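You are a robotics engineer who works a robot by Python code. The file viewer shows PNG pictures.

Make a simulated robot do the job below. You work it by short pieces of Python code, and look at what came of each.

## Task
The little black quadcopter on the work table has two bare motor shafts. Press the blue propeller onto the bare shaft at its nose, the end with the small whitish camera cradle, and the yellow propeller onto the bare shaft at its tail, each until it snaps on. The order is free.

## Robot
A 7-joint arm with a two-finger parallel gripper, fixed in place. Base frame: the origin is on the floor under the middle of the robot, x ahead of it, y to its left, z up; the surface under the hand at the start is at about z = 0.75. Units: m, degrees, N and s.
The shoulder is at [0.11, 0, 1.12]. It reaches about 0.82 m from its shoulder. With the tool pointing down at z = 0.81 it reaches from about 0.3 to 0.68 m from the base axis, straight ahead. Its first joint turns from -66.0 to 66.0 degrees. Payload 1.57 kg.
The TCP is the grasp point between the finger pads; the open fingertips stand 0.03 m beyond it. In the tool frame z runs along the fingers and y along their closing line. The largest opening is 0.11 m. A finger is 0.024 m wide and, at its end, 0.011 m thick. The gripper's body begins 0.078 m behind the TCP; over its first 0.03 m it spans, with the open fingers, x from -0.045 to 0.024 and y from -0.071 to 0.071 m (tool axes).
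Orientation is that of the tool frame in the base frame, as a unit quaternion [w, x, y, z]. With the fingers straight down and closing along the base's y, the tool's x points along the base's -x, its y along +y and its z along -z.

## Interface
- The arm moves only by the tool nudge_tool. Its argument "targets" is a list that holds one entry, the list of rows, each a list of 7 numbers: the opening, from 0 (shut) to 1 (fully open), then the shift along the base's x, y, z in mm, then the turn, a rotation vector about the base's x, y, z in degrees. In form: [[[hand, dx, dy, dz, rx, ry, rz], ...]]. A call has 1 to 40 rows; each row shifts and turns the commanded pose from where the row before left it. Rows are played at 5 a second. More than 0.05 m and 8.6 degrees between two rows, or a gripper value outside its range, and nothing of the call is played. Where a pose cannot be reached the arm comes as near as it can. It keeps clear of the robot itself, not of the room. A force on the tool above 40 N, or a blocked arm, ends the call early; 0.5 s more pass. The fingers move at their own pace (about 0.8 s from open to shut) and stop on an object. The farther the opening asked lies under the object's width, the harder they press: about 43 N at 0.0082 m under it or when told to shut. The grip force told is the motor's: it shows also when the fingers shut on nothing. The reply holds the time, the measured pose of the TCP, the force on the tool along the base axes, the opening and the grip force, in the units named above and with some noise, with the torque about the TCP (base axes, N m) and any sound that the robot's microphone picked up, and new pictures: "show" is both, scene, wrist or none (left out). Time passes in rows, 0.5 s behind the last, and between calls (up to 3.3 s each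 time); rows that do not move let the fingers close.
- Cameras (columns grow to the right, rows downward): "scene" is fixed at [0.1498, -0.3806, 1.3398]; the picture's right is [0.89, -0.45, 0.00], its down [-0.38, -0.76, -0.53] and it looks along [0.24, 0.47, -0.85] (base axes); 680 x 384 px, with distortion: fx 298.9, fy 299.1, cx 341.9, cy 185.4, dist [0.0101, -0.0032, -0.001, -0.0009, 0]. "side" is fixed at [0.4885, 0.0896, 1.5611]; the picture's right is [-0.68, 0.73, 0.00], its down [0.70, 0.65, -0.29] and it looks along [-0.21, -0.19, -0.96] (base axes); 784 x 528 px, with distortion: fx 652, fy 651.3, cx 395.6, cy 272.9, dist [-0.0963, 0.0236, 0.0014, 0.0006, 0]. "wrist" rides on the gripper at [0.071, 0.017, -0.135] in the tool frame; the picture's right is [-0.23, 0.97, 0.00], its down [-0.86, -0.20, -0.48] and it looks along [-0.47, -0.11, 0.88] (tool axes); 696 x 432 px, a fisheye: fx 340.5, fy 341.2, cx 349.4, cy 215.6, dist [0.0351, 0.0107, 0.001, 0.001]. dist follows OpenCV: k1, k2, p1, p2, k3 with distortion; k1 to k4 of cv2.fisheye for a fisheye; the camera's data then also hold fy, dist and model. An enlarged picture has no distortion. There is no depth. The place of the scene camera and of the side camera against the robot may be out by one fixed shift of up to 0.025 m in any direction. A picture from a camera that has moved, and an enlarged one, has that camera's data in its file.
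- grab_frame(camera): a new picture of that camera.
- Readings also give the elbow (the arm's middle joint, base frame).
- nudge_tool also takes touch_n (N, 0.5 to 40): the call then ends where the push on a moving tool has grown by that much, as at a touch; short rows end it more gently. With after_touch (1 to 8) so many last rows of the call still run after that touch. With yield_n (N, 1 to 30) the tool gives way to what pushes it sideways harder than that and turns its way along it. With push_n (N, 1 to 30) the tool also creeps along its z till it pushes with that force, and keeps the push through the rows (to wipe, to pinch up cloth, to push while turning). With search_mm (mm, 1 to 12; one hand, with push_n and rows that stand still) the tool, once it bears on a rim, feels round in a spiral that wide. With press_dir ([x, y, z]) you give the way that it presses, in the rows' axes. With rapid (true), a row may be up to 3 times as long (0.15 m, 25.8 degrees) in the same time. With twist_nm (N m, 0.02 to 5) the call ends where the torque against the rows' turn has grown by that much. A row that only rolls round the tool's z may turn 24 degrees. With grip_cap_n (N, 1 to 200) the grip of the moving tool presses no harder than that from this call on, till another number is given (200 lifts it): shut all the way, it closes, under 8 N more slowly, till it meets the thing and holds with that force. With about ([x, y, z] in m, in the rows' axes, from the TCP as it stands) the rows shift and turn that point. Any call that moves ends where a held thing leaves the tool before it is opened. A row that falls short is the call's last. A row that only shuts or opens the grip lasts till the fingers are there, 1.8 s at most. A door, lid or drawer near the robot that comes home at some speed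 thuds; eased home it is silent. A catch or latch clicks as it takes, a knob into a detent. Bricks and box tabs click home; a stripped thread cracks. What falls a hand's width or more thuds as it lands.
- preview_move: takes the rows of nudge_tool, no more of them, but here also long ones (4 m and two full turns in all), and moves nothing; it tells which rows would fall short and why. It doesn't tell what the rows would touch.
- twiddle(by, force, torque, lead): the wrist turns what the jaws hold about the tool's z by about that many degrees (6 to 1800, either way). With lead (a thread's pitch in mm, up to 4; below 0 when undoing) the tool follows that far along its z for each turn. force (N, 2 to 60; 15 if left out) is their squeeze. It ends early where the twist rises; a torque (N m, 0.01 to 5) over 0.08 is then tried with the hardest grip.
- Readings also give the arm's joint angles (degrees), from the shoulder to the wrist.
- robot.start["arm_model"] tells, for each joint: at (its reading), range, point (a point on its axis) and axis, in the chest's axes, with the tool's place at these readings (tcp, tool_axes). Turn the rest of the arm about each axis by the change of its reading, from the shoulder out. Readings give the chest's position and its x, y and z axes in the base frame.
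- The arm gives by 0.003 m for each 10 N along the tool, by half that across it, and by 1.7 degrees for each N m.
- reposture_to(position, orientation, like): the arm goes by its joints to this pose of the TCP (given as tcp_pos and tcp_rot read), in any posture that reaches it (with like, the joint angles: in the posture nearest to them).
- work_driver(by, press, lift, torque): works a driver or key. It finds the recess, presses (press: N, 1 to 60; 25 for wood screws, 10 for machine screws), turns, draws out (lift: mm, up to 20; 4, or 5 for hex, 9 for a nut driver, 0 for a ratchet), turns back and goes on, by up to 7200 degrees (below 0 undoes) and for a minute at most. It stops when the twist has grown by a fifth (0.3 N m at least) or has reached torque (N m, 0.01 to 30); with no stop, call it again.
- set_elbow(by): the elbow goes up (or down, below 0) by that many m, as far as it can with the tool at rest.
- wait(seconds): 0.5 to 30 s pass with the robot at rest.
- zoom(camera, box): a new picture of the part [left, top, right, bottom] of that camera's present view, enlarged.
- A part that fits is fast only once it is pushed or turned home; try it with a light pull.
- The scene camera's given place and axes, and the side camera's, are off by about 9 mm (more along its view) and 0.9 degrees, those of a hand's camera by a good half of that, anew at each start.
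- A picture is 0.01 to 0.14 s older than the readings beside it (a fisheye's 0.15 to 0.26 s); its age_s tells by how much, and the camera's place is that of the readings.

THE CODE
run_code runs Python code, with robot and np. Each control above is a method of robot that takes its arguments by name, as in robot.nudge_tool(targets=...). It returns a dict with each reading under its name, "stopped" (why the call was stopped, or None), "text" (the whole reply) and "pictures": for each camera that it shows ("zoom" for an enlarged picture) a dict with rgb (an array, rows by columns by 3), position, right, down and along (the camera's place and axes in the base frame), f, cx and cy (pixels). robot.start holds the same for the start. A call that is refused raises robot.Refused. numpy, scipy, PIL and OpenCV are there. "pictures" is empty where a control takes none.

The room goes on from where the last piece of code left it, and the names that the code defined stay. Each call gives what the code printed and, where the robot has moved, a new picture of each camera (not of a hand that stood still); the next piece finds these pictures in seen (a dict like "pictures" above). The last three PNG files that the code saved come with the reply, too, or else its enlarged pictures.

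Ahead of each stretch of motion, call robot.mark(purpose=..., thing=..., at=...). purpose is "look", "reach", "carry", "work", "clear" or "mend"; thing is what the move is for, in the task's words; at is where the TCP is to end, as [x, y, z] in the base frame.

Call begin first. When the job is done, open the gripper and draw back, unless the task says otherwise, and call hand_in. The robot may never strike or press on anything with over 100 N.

Request:
begin()

```text
The code runs in /workdir/runs/start0.
time: 0.0
tcp_pos: [0.304, -0.2774, 0.9925]
tcp_rot: [-0.001, 0.0, 1.0, 0.0]
contact_force: [-0.6, -0.5, -0.1]
ft_torque: [0.0, -0.01, 0.0]
width: 0.11
gripper_force: 0.1
joint angles: [47.0, 25.8, -0.2, 118.5, 0.2, 35.7, -47.3]
elbow: [0.2273, -0.1263, 1.4105]
chest position: [0.11, -0.0001, 1.1211]
chest axes: [[1.0, 0.0002, 0.0], [-0.0002, 1.0, 0.0], [0.0, 0.0, 1.0]]
at 0 s; pictures: scene, wrist, side
```

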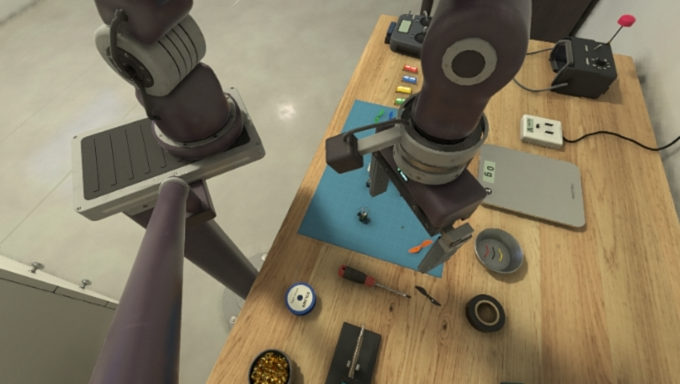

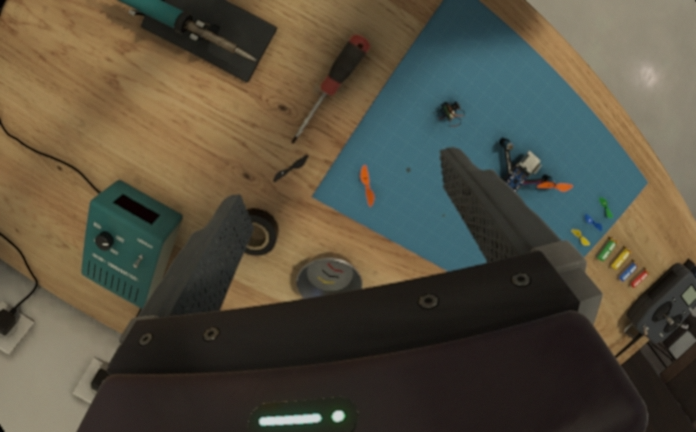

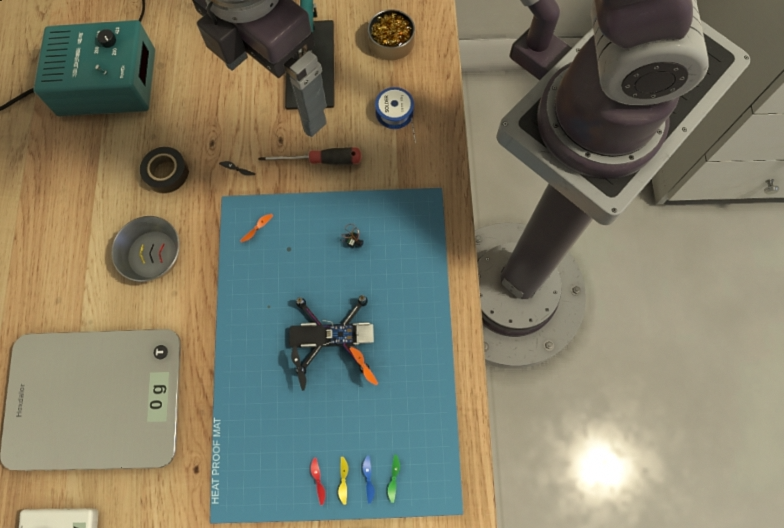

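```python
import numpy as np, cv2, json
from PIL import Image
print(robot.start.keys())
print(robot.start['arm_model'])
for k,v in robot.start['pictures'].items():
    print(k,{a:b for a,b in v.items() if a!='rgb'})
z1=robot.zoom(camera='side',box=[270,280,400,400])
z2=robot.zoom(camera='side',box=[295,435,420,520])
for i,z in enumerate([z1,z2]):
    p=z['pictures']['zoom']; print({a:b for a,b in p.items() if a!='rgb'},p['rgb'].shape)
    Image.fromarray(p['rgb']).save(f'z{i}.png')
```

```text
dict_keys(['stopped', 'text', 'time', 'tcp_pos', 'tcp_rot', 'contact_force', 'ft_torque', 'width', 'gripper_force', 'joint angles', 'elbow', 'chest position', 'chest axes', 'pictures', 'arm_model'])
{'at': [46.98, 25.76, -0.23, 118.51, 0.17, 35.73, -47.35], 'range': [[-64.0, 64.0], [-84.0, 118.0], [-147.0, 147.0], [2.0, 147.0], [-164.0, 164.0], [-115.0, 115.0], [-172.0, 172.0]], 'point': [[0.0, 0.0, -0.114], [0.0, 0.0, 0.0], [0.0299, -0.0321, 0.0909], [0.1162, -0.1247, 0.2913], [0.1619, -0.1742, 0.2437], [0.1934, -0.2767, 0.1093], [0.1934, -0.2768, 0.0453]], 'axis': [[0.0, 0.0, -1.0], [0.7311, 0.6822, 0.0], [0.2965, -0.3177, 0.9006], [0.7336, 0.6795, -0.0018], [0.3958, -0.4294, -0.8118], [0.7353, 0.6777, 0.0], [0.0, -0.0001, -1.0]], 'slides': [False, False, False, False, False, False, False], 'tcp': [0.1934, -0.2768, -0.1277], 'tool_axes': [[-1.0, -0.0003, 0.0], [-0.0003, 1.0, -0.0001], [0.0, -0.0001, -1.0]]}
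scene {'position': array([ 0.1498, -0.3806,  1.3398]), 'right': array([ 0.8943, -0.4476,  0.    ]), 'down': array([-0.3799, -0.759 , -0.5288]), 'along': array([ 0.2367,  0.4729, -0.8487]), 'f': 298.9, 'cx': 341.9, 'cy': 185.4, 'fy': 299.1, 'dist': array([ 0.0101, -0.0032, -0.001 , -0.0009,  0.    ]), 'model': 'radial', 'age_s': 0.113}
wrist {'position': array([ 0.2325, -0.26  ,  1.1277]), 'right': array([2.262e-01, 9.741e-01, 4.000e-04]), 'down': array([ 0.8551, -0.1989,  0.4787]), 'along': array([ 0.4665, -0.1079, -0.878 ]), 'f': 340.5, 'cx': 349.4, 'cy': 215.6, 'fy': 341.2, 'dist': array([0.0351, 0.0107, 0.001 , 0.001 ]), 'model': 'fisheye', 'age_s': 0.196}
side {'position': array([0.4885, 0.0896, 1.5611]), 'right': array([-0.679 ,  0.7341,  0.    ]), 'down': array([ 0.7033,  0.6504, -0.287 ]), 'along': array([-0.2107, -0.1949, -0.9579]), 'f': 652.0, 'cx': 395.6, 'cy': 272.9, 'fy': 651.3, 'dist': array([-0.0963,  0.0236,  0.0014,  0.0006,  0.    ]), 'model': 'radial', 'age_s': 0.104}
{'position': array([0.4885, 0.0896, 1.5611]), 'right': array([-0.679 ,  0.7341,  0.    ]), 'down': array([ 0.7033,  0.6504, -0.287 ]), 'along': array([-0.2107, -0.1949, -0.9579]), 'f': 2841.7, 'cx': 658.0, 'cy': -31.2, 'age_s': 0.104} (527, 784, 3)
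{'position': array([0.4885, 0.0896, 1.5611]), 'right': array([-0.679 ,  0.7341,  0.    ]), 'down': array([ 0.7033,  0.6504, -0.287 ]), 'along': array([-0.2107, -0.1949, -0.9579]), 'f': 3908.4, 'cx': 624.5, 'cy': -977.5, 'age_s': 0.104} (527, 784, 3)
at 0 s; pictures: z0.png, z1.png
```

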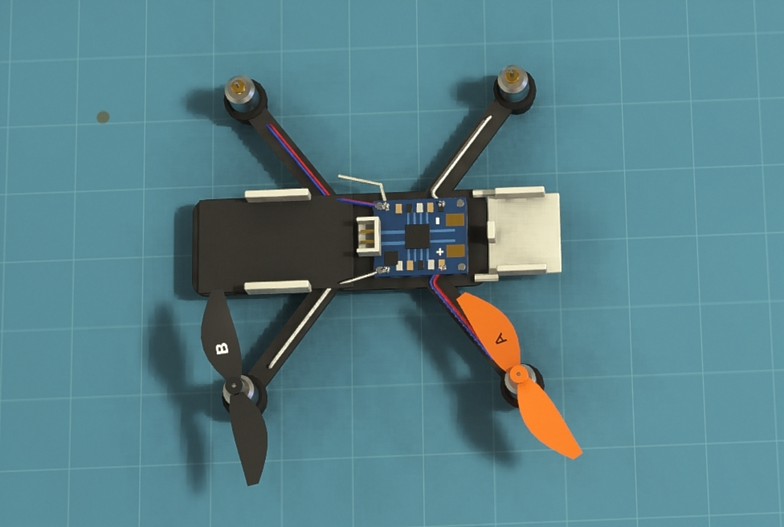

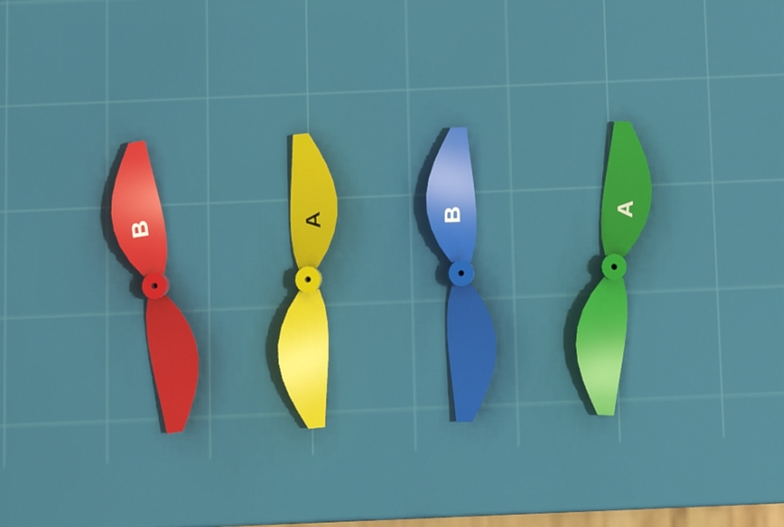

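```python
from scipy.spatial.transform import Rotation as R
def ray(p,u,v):
    K=np.array([[p['f'],0,p['cx']],[0,p.get('fy',p['f']),p['cy']],[0,0,1.]])
    pt=np.array([[[u,v]]],float)
    if p.get('model')=='fisheye': x,y=cv2.fisheye.undistortPoints(pt,K,np.array(p['dist'],float))[0,0]
    elif 'dist' in p: x,y=cv2.undistortPoints(pt,K,np.array(p['dist'],float))[0,0]
    else: x,y=(u-p['cx'])/p['f'],(v-p['cy'])/p['f']
    d=x*np.array(p['right'])+y*np.array(p['down'])+np.array(p['along'])
    return np.array(p['position'],float),d/np.linalg.norm(d)
def onz(p,u,v,z):
    o,d=ray(p,u,v); return o+d*(z-o[2])/d[2]
def proj(p,X):
    X=np.array(X,float)-p['position']
    c=np.array([X@p['right'],X@p['down'],X@p['along']])
    K=np.array([[p['f'],0,p['cx']],[0,p.get('fy',p['f']),p['cy']],[0,0,1.]])
    if p.get('model')=='fisheye': return cv2.fisheye.projectPoints(c.reshape(1,1,3),np.zeros(3),np.zeros(3),K,np.array(p['dist'],float))[0].ravel()
    return cv2.projectPoints(c.reshape(1,1,3),np.zeros(3),np.zeros(3),K,np.array(p.get('dist',np.zeros(5)),float))[0].ravel()
def tri(rays):
    A=np.zeros((3,3));b=np.zeros(3)
    for o,d in rays:
        M=np.eye(3)-np.outer(d,d);A+=M;b+=M@o
    X=np.linalg.solve(A,b)
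    return X,[np.linalg.norm(np.cross(X-o,d)) for o,d in rays]
Z={}
def zm(name,cam,box):
    p=robot.zoom(camera=cam,box=[int(round(b)) for b in box])['pictures']['zoom'];Z[name]=p
    Image.fromarray(p['rgb']).save(name+'.png');print(name,p['rgb'].shape,p['f'],p['cx'],p['cy']);return p
Z['sq']=z1['pictures']['zoom'];Z['sp']=z2['pictures']['zoom']
np.set_printoptions(precision=4,suppress=True)
for n,uv in dict(red=(154.5,286),yel=(308,279),blue=(461,273),green=(614,267)).items(): print(n,onz(Z['sp'],*uv,0.757))
for n,uv in dict(nose=(512,74),tail=(238,85),org=(518.5,374),blk=(234,385)).items(): print(n,onz(Z['sq'],*uv,0.78))
zm('w0q','wrist',[470,125,590,205])
zm('w0p','wrist',[540,185,650,255])
zm('s0','scene',[330,90,440,200])
```

```text
red [0.5637 0.0338 0.757 ]
yel [0.5424 0.055  0.757 ]
blue [0.5212 0.0762 0.757 ]
green [0.5    0.0974 0.757 ]
nose [ 0.3677 -0.0786  0.78  ]
tail [ 0.4228 -0.1334  0.78  ]
org [ 0.4282 -0.0185  0.78  ]
blk [ 0.4835 -0.0738  0.78  ]
w0q (696, 696, 3) 1439.8 -530.2 601.3
w0p (696, 696, 3) 1290.6 -797.1 325.7
s0 (385, 680, 3) 1047.7 188.9 333.5
at 0 s; pictures: w0q.png, w0p.png, s0.png
```

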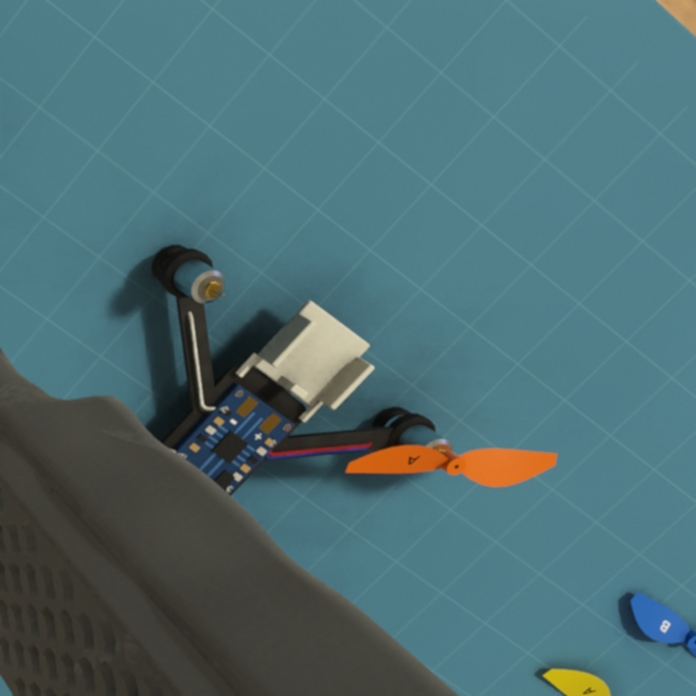

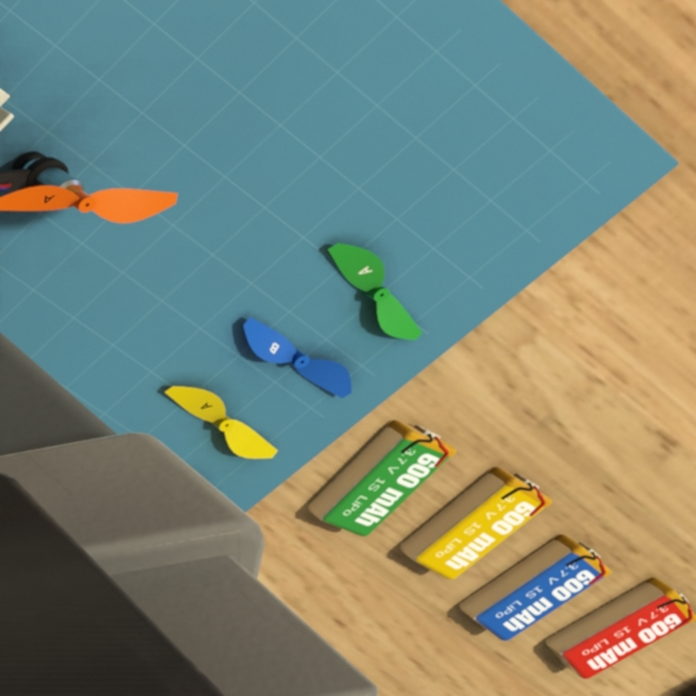

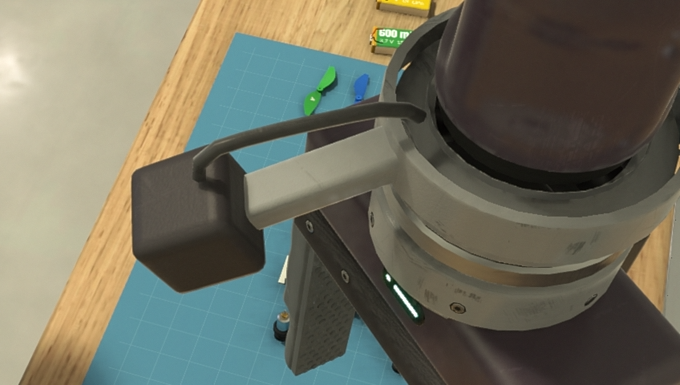

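```python
print({a:b for a,b in Z['w0q'].items() if a!='rgb'})
print('green',tri([ray(Z['sp'],614,267),ray(Z['w0p'],380,295)]))
print('green3',tri([ray(Z['sp'],614,267),ray(Z['s0'],320,91)]))
print('blue',tri([ray(Z['sp'],461,273),ray(Z['w0p'],302,361)]))
print('yel',tri([ray(Z['sp'],308,279),ray(Z['w0p'],226.5,425)]))
print('org',tri([ray(Z['sq'],518.5,374),ray(Z['w0q'],456,466.5)]))
print('nose',tri([ray(Z['sq'],512,74),ray(Z['w0q'],218,291)]))
zm('w0n','wrist',[488,132,528,162])
zm('s0n','scene',[355,170,385,200])
zm('sn','side',[290,285,380,315])
```

```text
{'position': array([ 0.2325, -0.26  ,  1.1277]), 'right': array([0.2262, 0.9741, 0.0004]), 'down': array([ 0.8551, -0.1989,  0.4787]), 'along': array([ 0.4665, -0.1079, -0.878 ]), 'f': 1439.8, 'cx': -530.2, 'cy': 601.3, 'age_s': 0.196}
green (array([0.509 , 0.0904, 0.739 ]), [np.float64(0.011279875878809376), np.float64(0.011279875878809322)])
green3 (array([0.5007, 0.097 , 0.755 ]), [np.float64(0.0007654108827941782), np.float64(0.0007654108827941999)])
blue (array([0.5303, 0.0685, 0.7395]), [np.float64(0.01110191979640431), np.float64(0.011101919796404238)])
yel (array([0.5517, 0.0464, 0.7401]), [np.float64(0.011266642938075411), np.float64(0.011266642938075432)])
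org (array([ 0.4355, -0.0274,  0.7675]), [np.float64(0.010907697305256796), np.float64(0.010907697305256816)])
nose (array([ 0.3731, -0.0892,  0.7628]), [np.float64(0.010559916194287719), np.float64(0.010559916194287743)])
w0n (696, 696, 3) 2596.4 -969.3 917.4
s0n (385, 680, 3) 3840.9 -21.1 197.6
sn (527, 784, 3) 5656.4 919.0 27.5
at 0 s; pictures: w0n.png, s0n.png, sn.png
```

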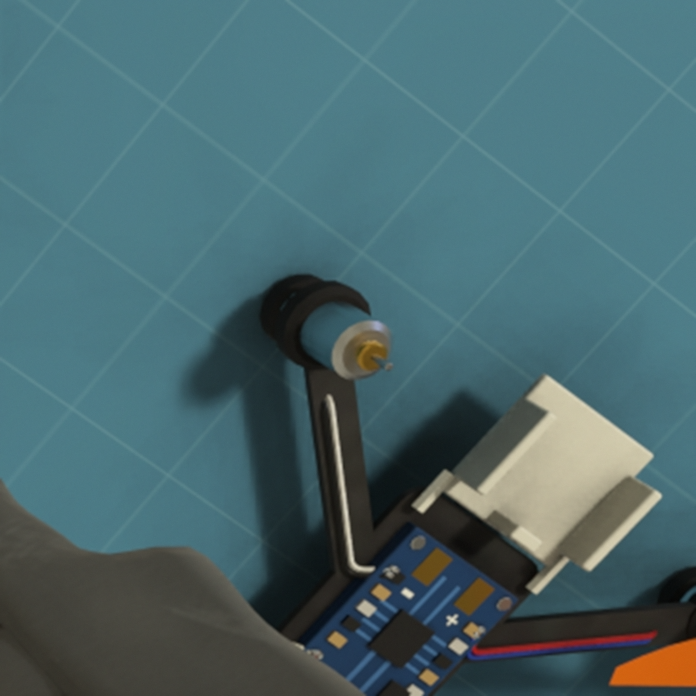

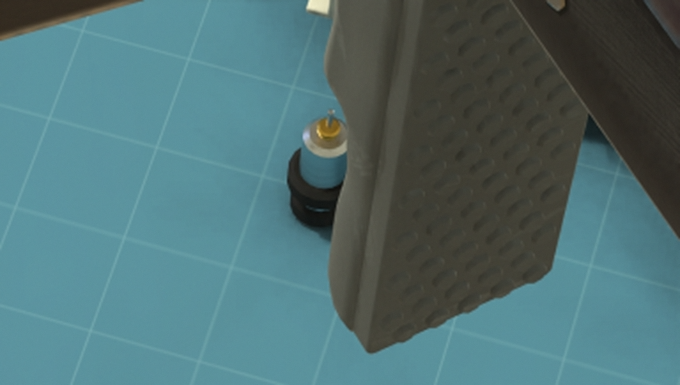

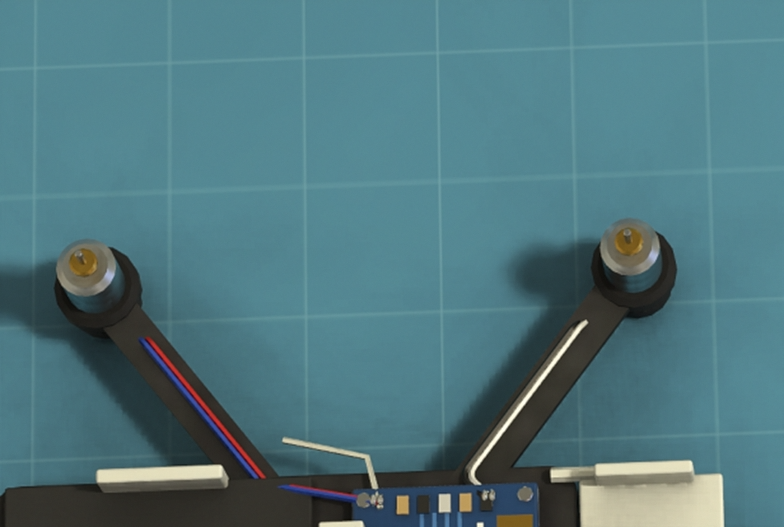

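```python
def zq(cam,box):
    return robot.zoom(camera=cam,box=[int(round(b)) for b in box])['pictures']['zoom']
from scipy.ndimage import map_coordinates, gaussian_filter
def projN(p,X,Rc=None,t=None):
    if Rc is None: Rc=np.array([p['right'],p['down'],p['along']]).T; t=np.array(p['position'])
    c=(X-t)@Rc
    z=np.where(c[...,2]>1e-3,c[...,2],np.nan)
    return np.stack([p['f']*c[...,0]/z+p['cx'],p['f']*c[...,1]/z+p['cy']],-1)
sideZ=[zq('side',b) for b in ([205,180,470,358],[205,350,470,528])]
# rectify on plane
ang=np.radians(45); ex=np.array([np.cos(ang),np.sin(ang),0]);ey=np.array([-np.sin(ang),np.cos(ang),0])
p=robot.start['pictures']['side']
cs=np.array([onz(p,*uv,0.752) for uv in [(222,196.5),(442,188),(462.5,514),(210,523)]]);print(cs,[np.linalg.norm(cs[i]-cs[i-1]) for i in range(4)])
print([np.degrees(np.arctan2(*(cs[i]-cs[i-1])[[1,0]])) for i in range(4)])
c0=cs.mean(0);print(c0)
a,b=np.meshgrid(np.arange(-0.22,0.22,0.0004),-np.arange(-0.17,0.17,0.0004))
X=c0+a[...,None]*ex+b[...,None]*ey
out=np.zeros(a.shape+(3,),np.uint8)
for q in sideZ:
    uv=projN(q,X).astype(np.float32); im=cv2.remap(q['rgb'],uv[...,0],uv[...,1],cv2.INTER_LINEAR)
    m=(uv[...,0]>1)&(uv[...,0]<q['rgb'].shape[1]-2)&(uv[...,1]>1)&(uv[...,1]<q['rgb'].shape[0]-2); out[m]=im[m]
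Image.fromarray(out).save('rect.png')
```

```text
[[ 0.3908 -0.3213  0.752 ]
 [ 0.1799 -0.1104  0.752 ]
 [ 0.4751  0.1846  0.752 ]
 [ 0.6868 -0.0265  0.752 ]] [np.float64(0.4177951383549236), np.float64(0.2982043322472951), np.float64(0.41736982883441825), np.float64(0.2989732020579706)]
[np.float64(-135.12325083769406), np.float64(135.00433629073814), np.float64(44.98212698505392), np.float64(-44.91434908118612)]
[ 0.4332 -0.0684  0.752 ]
at 0 s; pictures: rect.png
```

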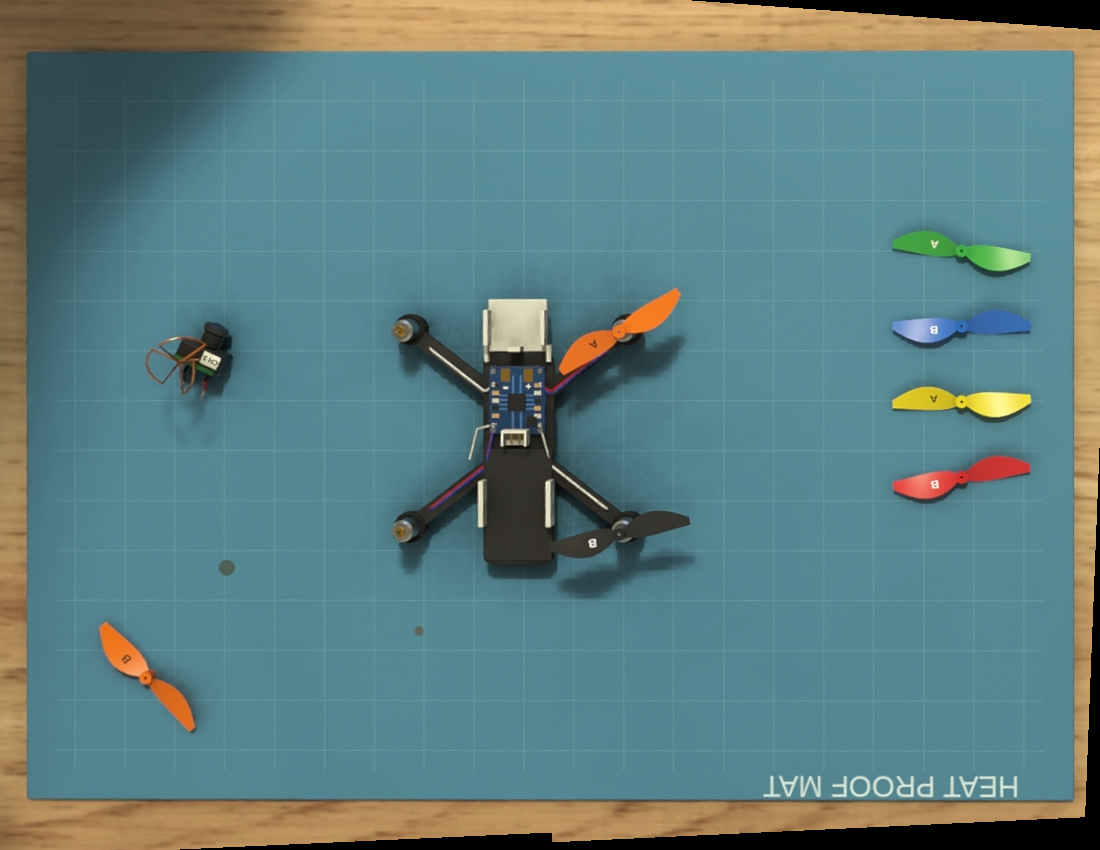

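```python
from scipy.optimize import least_squares
LA=np.arange(-0.19,0.191,0.02);LB=np.arange(-0.13,0.131,0.02)
offA=np.zeros(len(LA));offB=np.zeros(len(LB))
def camR(p): 
    U,_,V=np.linalg.svd(np.array([p['right'],p['down'],p['along']]).T); return U@V
def matmask(rgb):
    h=cv2.cvtColor(cv2.GaussianBlur(rgb,(0,0),1.0),cv2.COLOR_RGB2HSV)
    return ((h[...,0]>85)&(h[...,0]<103)&(h[...,1]>55)&(h[...,2]>45)).astype(np.float32)
def detect(p,Rc,t,w):
    g=p['rgb'].astype(np.float32); g=np.log(g[...,0]+g[...,1]+10); g=gaussian_filter(g,0.7)
    mk=matmask(p['rgb']);H,W=g.shape;res=[]
    s=np.linspace(-w-0.001,w+0.001,int((w+0.001)*2/0.00005)+1); l=np.linspace(-0.003,0.003,31)
    for ax,(L,O) in enumerate([(LA,LB),(LB,LA)]):
        mids=np.concatenate([O[:-1]+0.006,O[:-1]+0.014])
        for i,c in enumerate(L):
            C=np.zeros((len(mids),3));C[:,ax]=c;C[:,1-ax]=mids
            uvc=projN(p,C,Rc,t)
            for m,u0 in zip(mids,uvc):
                if not(0<u0[0]<W and 0<u0[1]<H): continue
                X=np.zeros((len(l),len(s),3));X[...,ax]=c+s[None];X[...,1-ax]=m+l[:,None]
                uv=projN(p,X,Rc,t)
                if not(uv[...,0].min()>1 and uv[...,0].max()<W-2 and uv[...,1].min()>1 and uv[...,1].max()<H-2): continue
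                co=[uv[...,1],uv[...,0]]
                if map_coordinates(mk,co,order=0).mean()<0.995: continue
                pr=map_coordinates(g,co,order=1).mean(0)
                r=-gaussian_filter(pr,7,order=2,mode='nearest',truncate=6)*49
                r2=r[20:-20];k=np.argmax(r2)+20
                if k<=20 or k>=len(s)-21 or r[k]<0.006: continue
                d=0.5*(r[k-1]-r[k+1])/(r[k-1]-2*r[k]+r[k+1])
                Y=np.zeros(3);Y[ax]=c+s[k]+d*(s[1]-s[0]);Y[1-ax]=m
                cc=(Y-t)@Rc
                res.append((cc[0]/cc[2],cc[1]/cc[2],ax,i,r[k]))
    return np.array(res).reshape(-1,5)
def gres(D,Rc,t):
    d=np.c_[D[:,:2],np.ones(len(D))]@Rc.T; P=t+d*(-t[2]/d[:,2])[:,None]
    ax=D[:,2].astype(int);i=D[:,3].astype(int)
    tg=np.where(ax==0,(LA+offA)[np.clip(i,0,len(LA)-1)],(LB+offB)[np.clip(i,0,len(LB)-1)])
    return (P[np.arange(len(D)),ax]-tg)*1000
def fitpose(ps,Rc,t,ws=(0.004,0.0015,0.0008),verbose=True):
    for w in ws:
        D=np.concatenate([detect(p,Rc,t,w) for p in ps])
        f=lambda x:gres(D,R.from_rotvec(x[:3]).as_matrix()@Rc,t+x[3:])
        x=least_squares(f,np.zeros(6),loss='soft_l1',f_scale=0.2).x
        x=least_squares(f,x,loss='cauchy',f_scale=0.15).x
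        r=f(x);Rc=R.from_rotvec(x[:3]).as_matrix()@Rc;t=t+x[3:]
    if verbose: print('n',len(D),'mad',np.median(abs(r)).round(3),'inl',(abs(r)<0.3).mean().round(2),'t',t)
    return Rc,t,D
def nrm(p,u,v):
    o,d=ray(p,u,v);c=np.linalg.solve(np.array([p['right'],p['down'],p['along']]).T,d);return c[:2]/c[2]
def pnp(p,uvs,Xs,Rc,t):
    n=np.array([nrm(p,*uv) for uv in uvs]);Xs=np.array(Xs,float)
    def f(x):
        c=(Xs-t-x[3:])@(R.from_rotvec(x[:3]).as_matrix()@Rc);return np.r_[(c[:,:2]/c[:,2:]-n).ravel()*p['f'],x[:3]/0.015]
    x=least_squares(f,np.zeros(6)).x;print('pnp',f(x).round(1));return R.from_rotvec(x[:3]).as_matrix()@Rc,t+x[3:]
RM=np.array([ex,ey,[0,0,1]]).T;tM=c0.copy()
def toM(p): return RM.T@camR(p),RM.T@(p['position']-tM)
P0=robot.start['pictures']
POSE={}
Rc,t=pnp(P0['side'],[(222,196.5),(442,188),(462.5,514),(210,523)],[(-.21,-.15,0),(-.21,.15,0),(.21,.15,0),(.21,-.15,0)],*toM(P0['side']))
sideZ=[zq('side',[x,y,x+135,y+90]) for x in (205,330) for y in (185,270,355,438)]
POSE['side']=fitpose(sideZ,Rc,t)
Rc,t=pnp(P0['scene'],[(442,277),(298,233),(355.5,100)],[(-.21,-.15,0),(-.21,.15,0),(.21,.15,0)],*toM(P0['scene']))
sceneZ=[zq('scene',b) for b in ([290,180,405,245],[335,215,450,280],[320,95,435,160])]
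POSE['scene']=fitpose(sceneZ,Rc,t)
Rc,t=pnp(P0['wrist'],[(313,197),(647,182),(592,222)],[(-.21,-.15,0),(.21,.15,0),(0.1655,0.04,0.005)],*toM(P0['wrist']))
w0Z=[zq('wrist',b) for b in ([320,110,440,230],[390,10,510,130],[480,50,600,170],[540,130,640,230])]
POSE['w0']=fitpose(w0Z,Rc,t)
for k,kk in [('side','side'),('scene','scene'),('w0','wrist')]:
    Rc,t,_=POSE[k];Rm=camR(P0[kk])@Rc.T;print(k,R.from_matrix(Rm).as_euler('ZYX',degrees=True),P0[kk]['position']-Rm@t)
```

```text
pnp [-0.1 -0.1 -0.1  0.   0.   0.3  0.2 -0.2  0.   0.2  0. ]
n 954 mad 0.031 inl 1.0 t [0.1575 0.0733 0.808 ]
pnp [-0.1  0.3  0.1 -0.3 -0.1 -0.   0.2 -0.1 -0.5]
n 420 mad 0.029 inl 1.0 t [-0.4122 -0.0191  0.5803]
pnp [-0.1 -0.2 -0.5 -0.3  0.6  0.5 -0.7  0.1 -0.3]
n 755 mad 0.026 inl 1.0 t [-0.2701  0.0266  0.3784]
side [45.0137 -0.4186  0.0539] [ 0.4327 -0.0689  0.7519]
scene [45.2047 -0.131  -0.2707] [ 0.4296 -0.0757  0.7604]
w0 [44.7609  0.5319 -0.2057] [ 0.4415 -0.0921  0.7469]
at 0 s; pictures: 024_zoom.png, 025_zoom.png, 026_zoom.png
```

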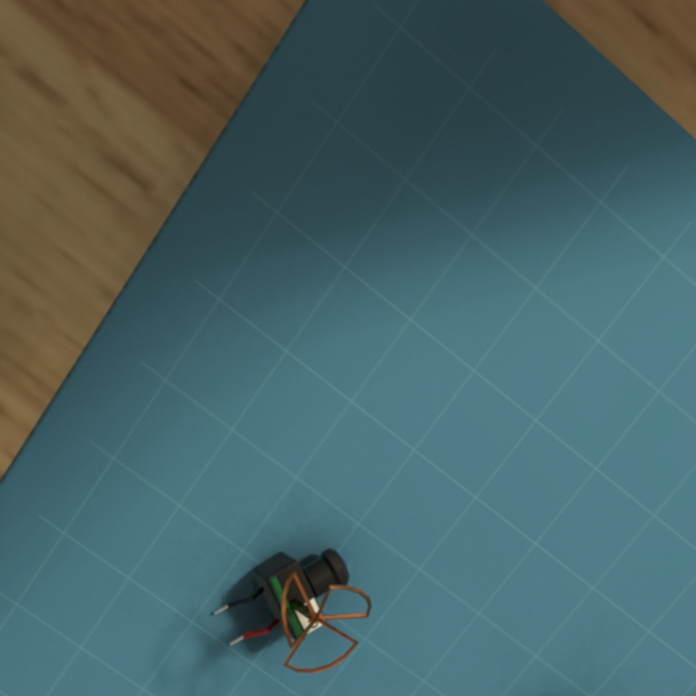

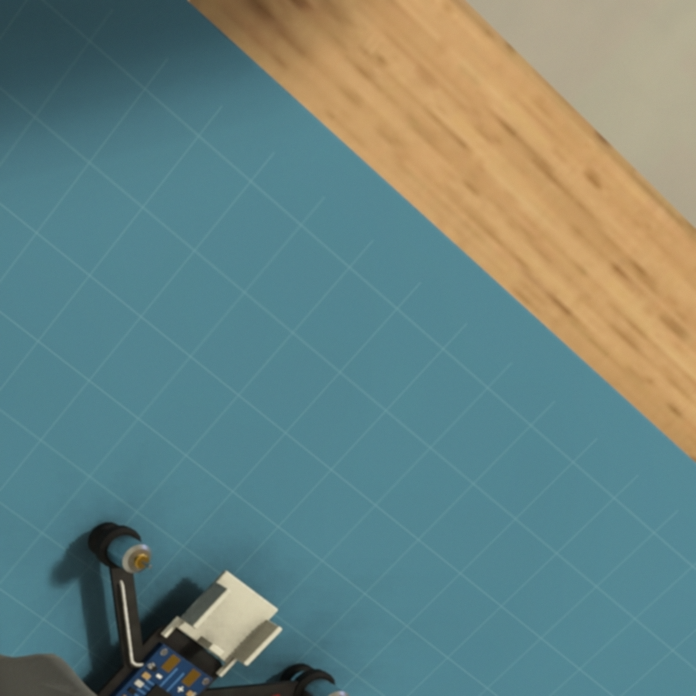

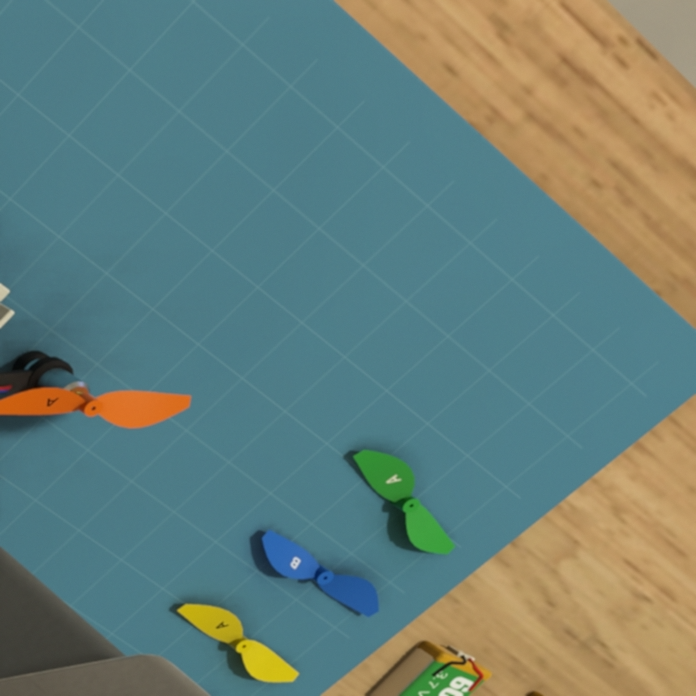

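```python
def rayM(p,key,u,v):
    Rc,t=POSE[key][:2];d=Rc@np.array([(u-p['cx'])/p['f'],(v-p['cy'])/p['f'],1]);return t,d/np.linalg.norm(d)
def T(*obs):
    X,r=tri([rayM(Z[n] if isinstance(n,str) else n,k,u,v) for n,k,u,v in obs]);print((X*1000).round(2),(np.array(r)*1000).round(2));return X
green=T(('sp','side',614,267),('w0p','w0',380,295),('s0','scene',320,91))
blue=T(('sp','side',461,273),('w0p','w0',302,361))
yel=T(('sp','side',308,279),('w0p','w0',226.5,425))
org=T(('sq','side',518.5,374),('w0q','w0',456,466.5))
nose=T(('sn','side',626.5,232.5),('w0n','w0',390,366),('s0n','scene',331,113))
brass=T(('sn','side',628,239),('w0n','w0',374,357),('s0n','scene',329,127))
def onM(p,key,u,v,z):
    o,d=rayM(p,key,u,v);return o+d*(z-o[2])/d[2]
tail=onM(Z['sn'],'side',79.5,254,nose[2]);print(tail)
for n,uvs in dict(blue=[(458,127.5),(461,421)],yel=[(301,134),(316,428)]).items():
    e=[onM(Z['sp'],'side',*uv,0.003) for uv in uvs];d=e[1]-e[0];print(n,np.linalg.norm(d),np.degrees(np.arctan2(d[1],d[0])))
zm('fs','scene',[395,205,495,285]);zm('fd','side',[270,40,350,145]);zm('fw','wrist',[420,130,600,310]);
```

```text
[165.24  69.61   3.49] [0.34 1.   1.11]
[165.22  40.05   4.99] [0.07 0.07]
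[165.17  10.01   5.21] [0.06 0.06]
[33.28 38.93 31.35] [0.05 0.05]
[-52.78  38.91  30.04] [0.04 0.31 0.32]
[-52.95  38.87  25.82] [0.08 0.24 0.26]
[-0.0527 -0.0388  0.03  ]
blue 0.054859008205885 -0.9229380876356409
yel 0.05505117797465405 2.1754560763114186
fs (385, 680, 3) 1439.3 -156.1 -94.6
fd (527, 784, 3) 3164.0 813.4 1151.6
fw (696, 696, 3) 1005.1 -211.2 331.0
at 0 s; pictures: fs.png, fd.png, fw.png
```

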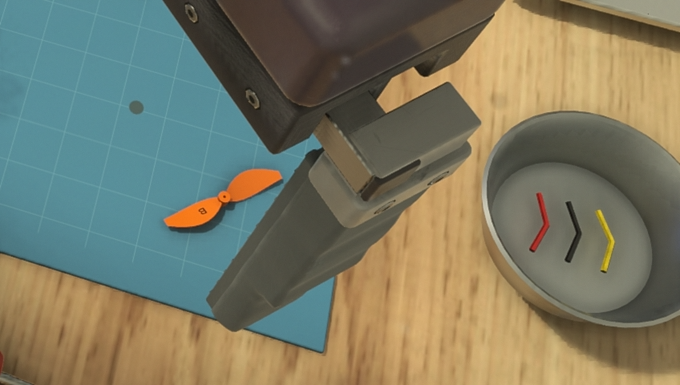

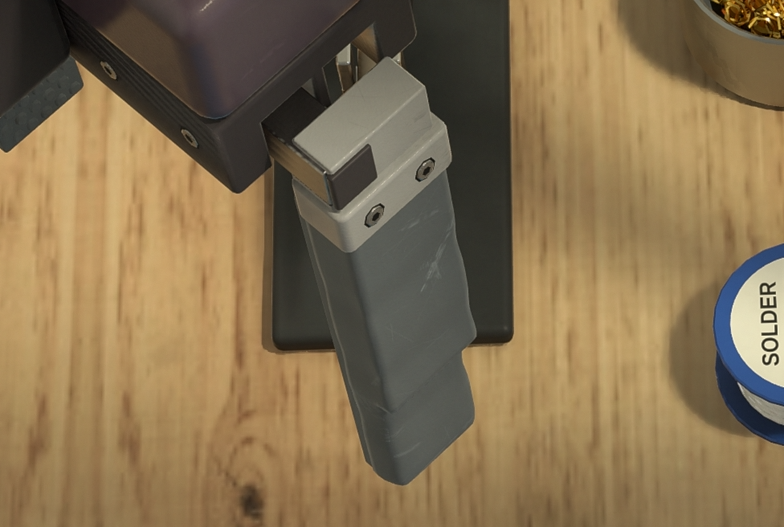

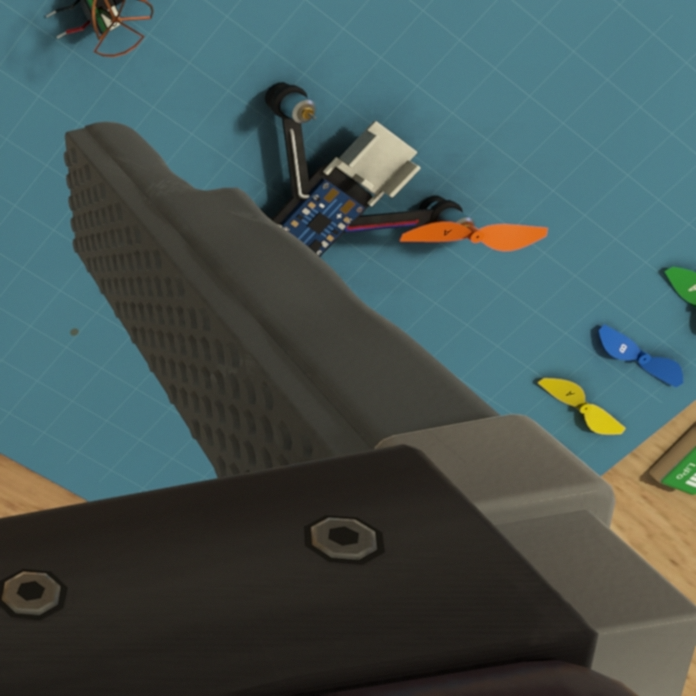

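```python
c1=T(('s0n','scene',371,353),('fw','w0',66,133))
c2=T(('s0n','scene',551,268),('fw','w0',75,250))
def Rt(r): q=r['tcp_rot'];return R.from_quat([q[1],q[2],q[3],q[0]]).as_matrix(),np.array(r['tcp_pos'])
def rect(p,key,ctr,z,ha,hb,res):
    a,b=np.meshgrid(np.arange(-ha,ha,res),-np.arange(-hb,hb,res))
    X=np.stack([a+ctr[0],b+ctr[1],np.full(a.shape,z)],-1)
    uv=projN(p,X,*POSE[key][:2]).astype(np.float32);return cv2.remap(p['rgb'],uv[...,0],uv[...,1],cv2.INTER_CUBIC)
im=rect(Z['sp'],'side',(0.1652,0.025),0.003,0.035,0.058,0.0001)
def topx(P): return np.c_[(P[:,0]-0.1652+0.035)/0.0001,(0.025+0.058-P[:,1])/0.0001]
hsv=cv2.cvtColor(im,cv2.COLOR_RGB2HSV)
for nm,c,m in [('blue',blue,(hsv[...,0]>103)&(hsv[...,0]<125)&(hsv[...,2]>110)),('yel',yel,(hsv[...,0]>20)&(hsv[...,0]<38)&(hsv[...,2]>110))]:
    v,u=np.nonzero(m);P=np.c_[u*0.0001+0.1652-0.035,0.083-v*0.0001]-c[:2];P=P[abs(P[:,1])<0.012]
    best=[]
    for yaw in np.arange(-14,14.1,1):
        Q=P@R.from_euler('z',yaw,degrees=True).as_matrix()[:2,:2];Q=Q[abs(Q[:,0])<0.012];best.append((np.ptp(Q[:,1]),yaw,Q[:,1].min(),Q[:,1].max()))
    print(nm,np.array(sorted(best)[:3]));yaw=min(best)[1];Rz=R.from_euler('z',yaw,degrees=True).as_matrix()[:2,:2]
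    for s in (1,-1):
        F=np.array([[-.012,s*.0075],[.012,s*.0075],[.012,s*.0185],[-.012,s*.0185]])@Rz.T+c[:2]
        cv2.polylines(im,[topx(F).astype(np.int32)],True,(255,255,255) if nm=='blue' else (0,0,0),1)
Image.fromarray(im).save('plan.png')
zm('fw2','wrist',[150,180,290,320]);
```

```text
[-198.44    7.39  207.52] [0.12 0.12]
[-182.89   -8.98  209.04] [0.52 0.52]
blue [[ 0.0097  8.     -0.0049  0.0048]
 [ 0.0098  7.     -0.0052  0.0047]
 [ 0.0101  9.     -0.0051  0.005 ]]
yel [[ 0.0098 -6.     -0.0049  0.0048]
 [ 0.0099 -5.     -0.0052  0.0047]
 [ 0.01   -7.     -0.005   0.005 ]]
fw2 (696, 696, 3) 1400.9 943.1 182.9
at 0 s; pictures: plan.png, fw2.png
```

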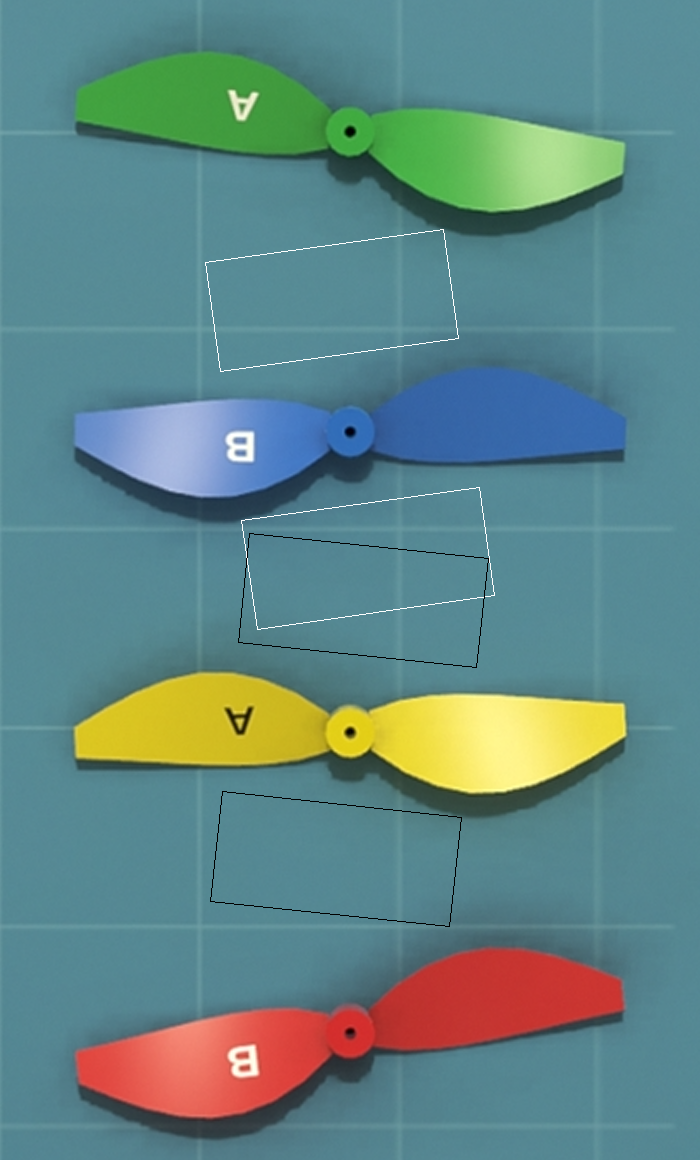

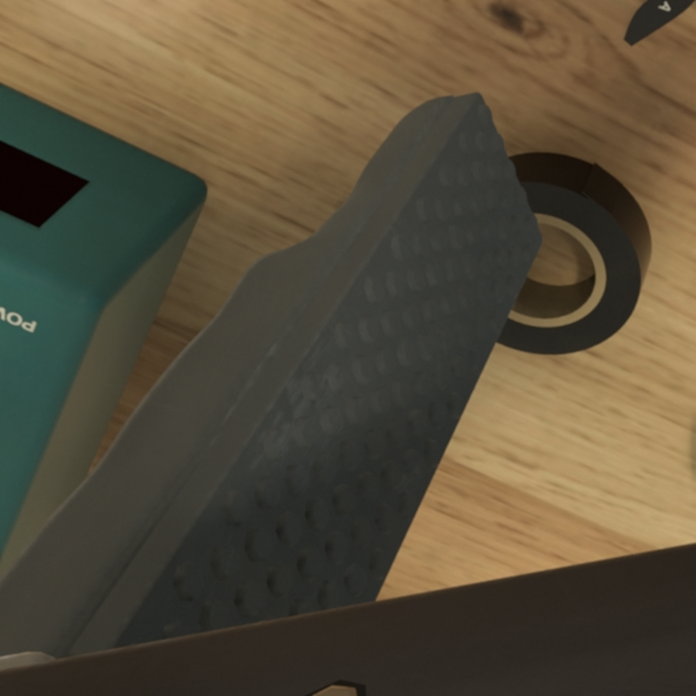

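```python
tM=np.array([0.4383,-0.0870,0.7545]);RM=R.from_euler('z',45,degrees=True).as_matrix()
R0=np.diag([-1.,1,-1])
def Ryaw(y): return R.from_euler('z',y,degrees=True).as_matrix()@R0
last=robot.start
def show(r):
    Rr,t=Rt(r);print('t',r['time'],'pos',t,'rv',R.from_matrix(Rr@R0.T).as_euler('zyx',degrees=True).round(2),'F',r['contact_force'],'T',r['ft_torque'],'w',r['width'],'g',r['gripper_force'],'stop',r['stopped'])
def rows_path(ctrl,rv,h0,h1,n):
    from scipy.special import comb
    ctrl=np.array(ctrl,float);k=len(ctrl)-1
    s=np.linspace(0,1,n+1);s=3*s**2-2*s**3
    P=sum(comb(k,i)*((1-s)**(k-i)*s**i)[:,None]*ctrl[i] for i in range(k+1))
    return [[float(h0+(h1-h0)*min(1,(i+1)/(0.6*n)))]+list((P[i+1]-P[i])*1000)+list(np.array(rv)*(s[i+1]-s[i])) for i in range(n)]
def go(rows,**kw):
    global last
    last=robot.nudge_tool(targets=[[[float(x) for x in r] for r in rows]],**kw);show(last);return last
Rr,t=Rt(last)
goal=tM+RM@np.array([0.1652,0.04005,0.030+0.035])
rv=R.from_matrix(Ryaw(52.7)@Rr.T).as_rotvec(degrees=True);print(rv)
HO=0.0155/0.11
rows=rows_path([t,goal+[0,0,0.10],goal],[0,0,52.7],1,HO,20)
print(np.abs(rows).max(0),goal)
print(robot.preview_move(targets=[rows])['text'])
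robot.mark(purpose='reach',thing='blue propeller',at=list(map(float,goal)))
r=go(rows);print(r['text'])
```

```text
[ 0.0527 -0.1064 52.7   ]
[ 0.9284 22.0061 33.1416 13.1128  0.      0.      3.9393] [0.5268 0.0581 0.8195]
every row is in reach
t 4.3 pos [0.5262 0.0582 0.8199] rv [52.72  0.15 -0.2 ] F [-0.5, -0.1, 0.7] T [-0.01, 0.01, 0.0] w 0.0158 g 0.1 stop None
time: 4.3
tcp_pos: [0.5262, 0.0582, 0.8199]
tcp_rot: [-0.002, -0.444, 0.896, -0.001]
contact_force: [-0.5, -0.1, 0.7]
ft_torque: [-0.01, 0.01, 0.0]
width: 0.0158
gripper_force: 0.1
joint angles: [-10.1, 58.0, 6.3, 102.2, -15.4, 20.8, -24.8]
elbow: [0.4022, 0.0527, 1.2745]
joints allow a turn about the tool's z of: [260.0, -190.0]
chest position: [0.11, -0.0001, 1.1211]
chest axes: [[1.0, 0.0, 0.0], [0.0, 1.0, 0.0], [0.0, 0.0, 1.0]]
at 4 s; pictures: scene, wrist, side
```

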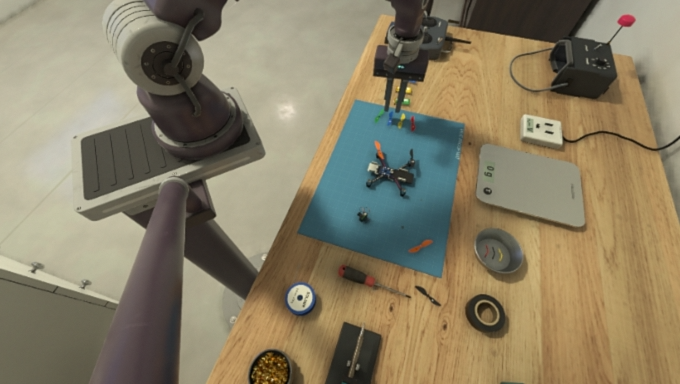

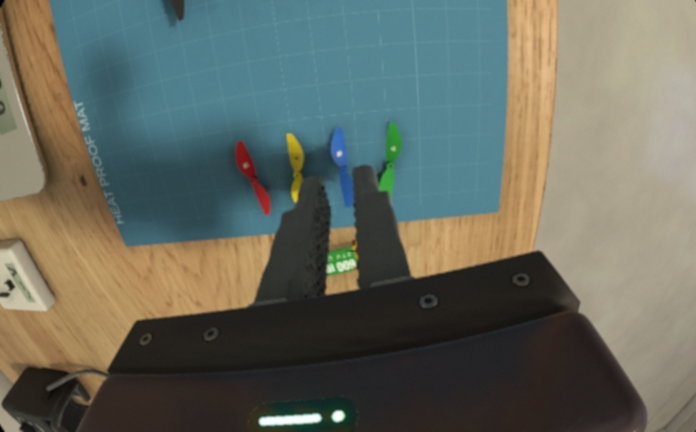

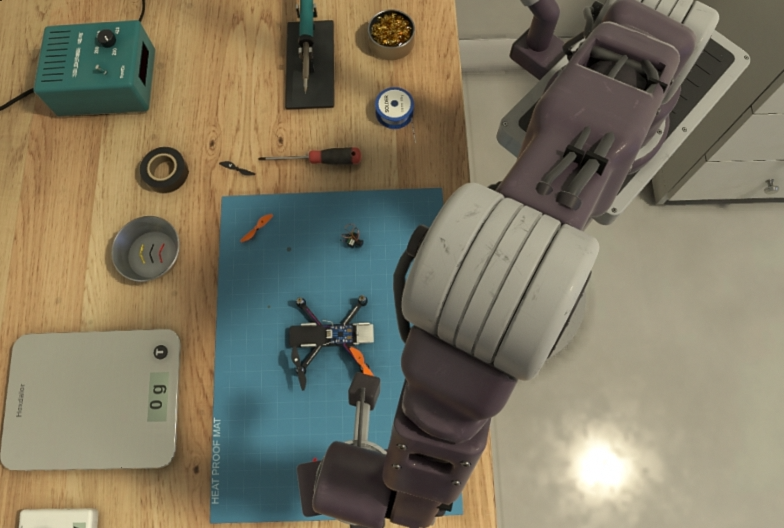

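```python
READ={'w0':robot.start}
def handeye(key):
    Rr,t=Rt(READ[key]);Rc,tc=POSE[key][:2];return Rr.T@RM@Rc,Rr.T@(RM@tc+tM-t)
HE=handeye('w0');print(HE[1])
WZ={}
WB=[[x,y,x+118,y+118] for x in (60,175,290,405,520) for y in (0,118)]+[[90,210,208,328],[170,200,288,318],[390,170,508,288]]
def locate(key,r=None,boxes=WB):
    r=r or last;READ[key]=r;Rr,t=Rt(r)
    Rc=RM.T@Rr@HE[0];tc=RM.T@(Rr@HE[1]+t-tM)
    WZ[key]=[zq('wrist',b) for b in boxes]
    POSE[key]=fitpose(WZ[key],Rc,tc);print('pred diff mm',(POSE[key][1]-tc)*1000,'deg',R.from_matrix(POSE[key][0]@Rc.T).as_rotvec(degrees=True))
locate('w1')
sceneZ2=[zq('scene',b) for b in ([300,140,415,205],[360,160,475,225],[360,110,475,175],[335,215,450,280])]
POSE['scene']=fitpose(sceneZ+sceneZ2,*POSE['scene'][:2])
zm('w1c','wrist',[285,115,401,231]);zm('s1q','scene',[360,140,425,200]);zm('s1f','scene',[370,85,425,135]);
```

```text
[ 0.0758  0.0182 -0.1403]
n 434 mad 0.035 inl 1.0 t [0.088  0.049  0.2078]
pred diff mm [0.0694 0.4858 1.8528] deg [ 0.1266  0.0967 -0.7389]
n 1437 mad 0.036 inl 1.0 t [-0.4124 -0.0189  0.5802]
w1c (696, 696, 3) 1971.9 386.6 604.7
s1q (385, 680, 3) 1917.8 15.2 290.8
s1f (385, 680, 3) 2309.6 -89.4 773.6
at 4 s; pictures: w1c.png, s1q.png, s1f.png
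```

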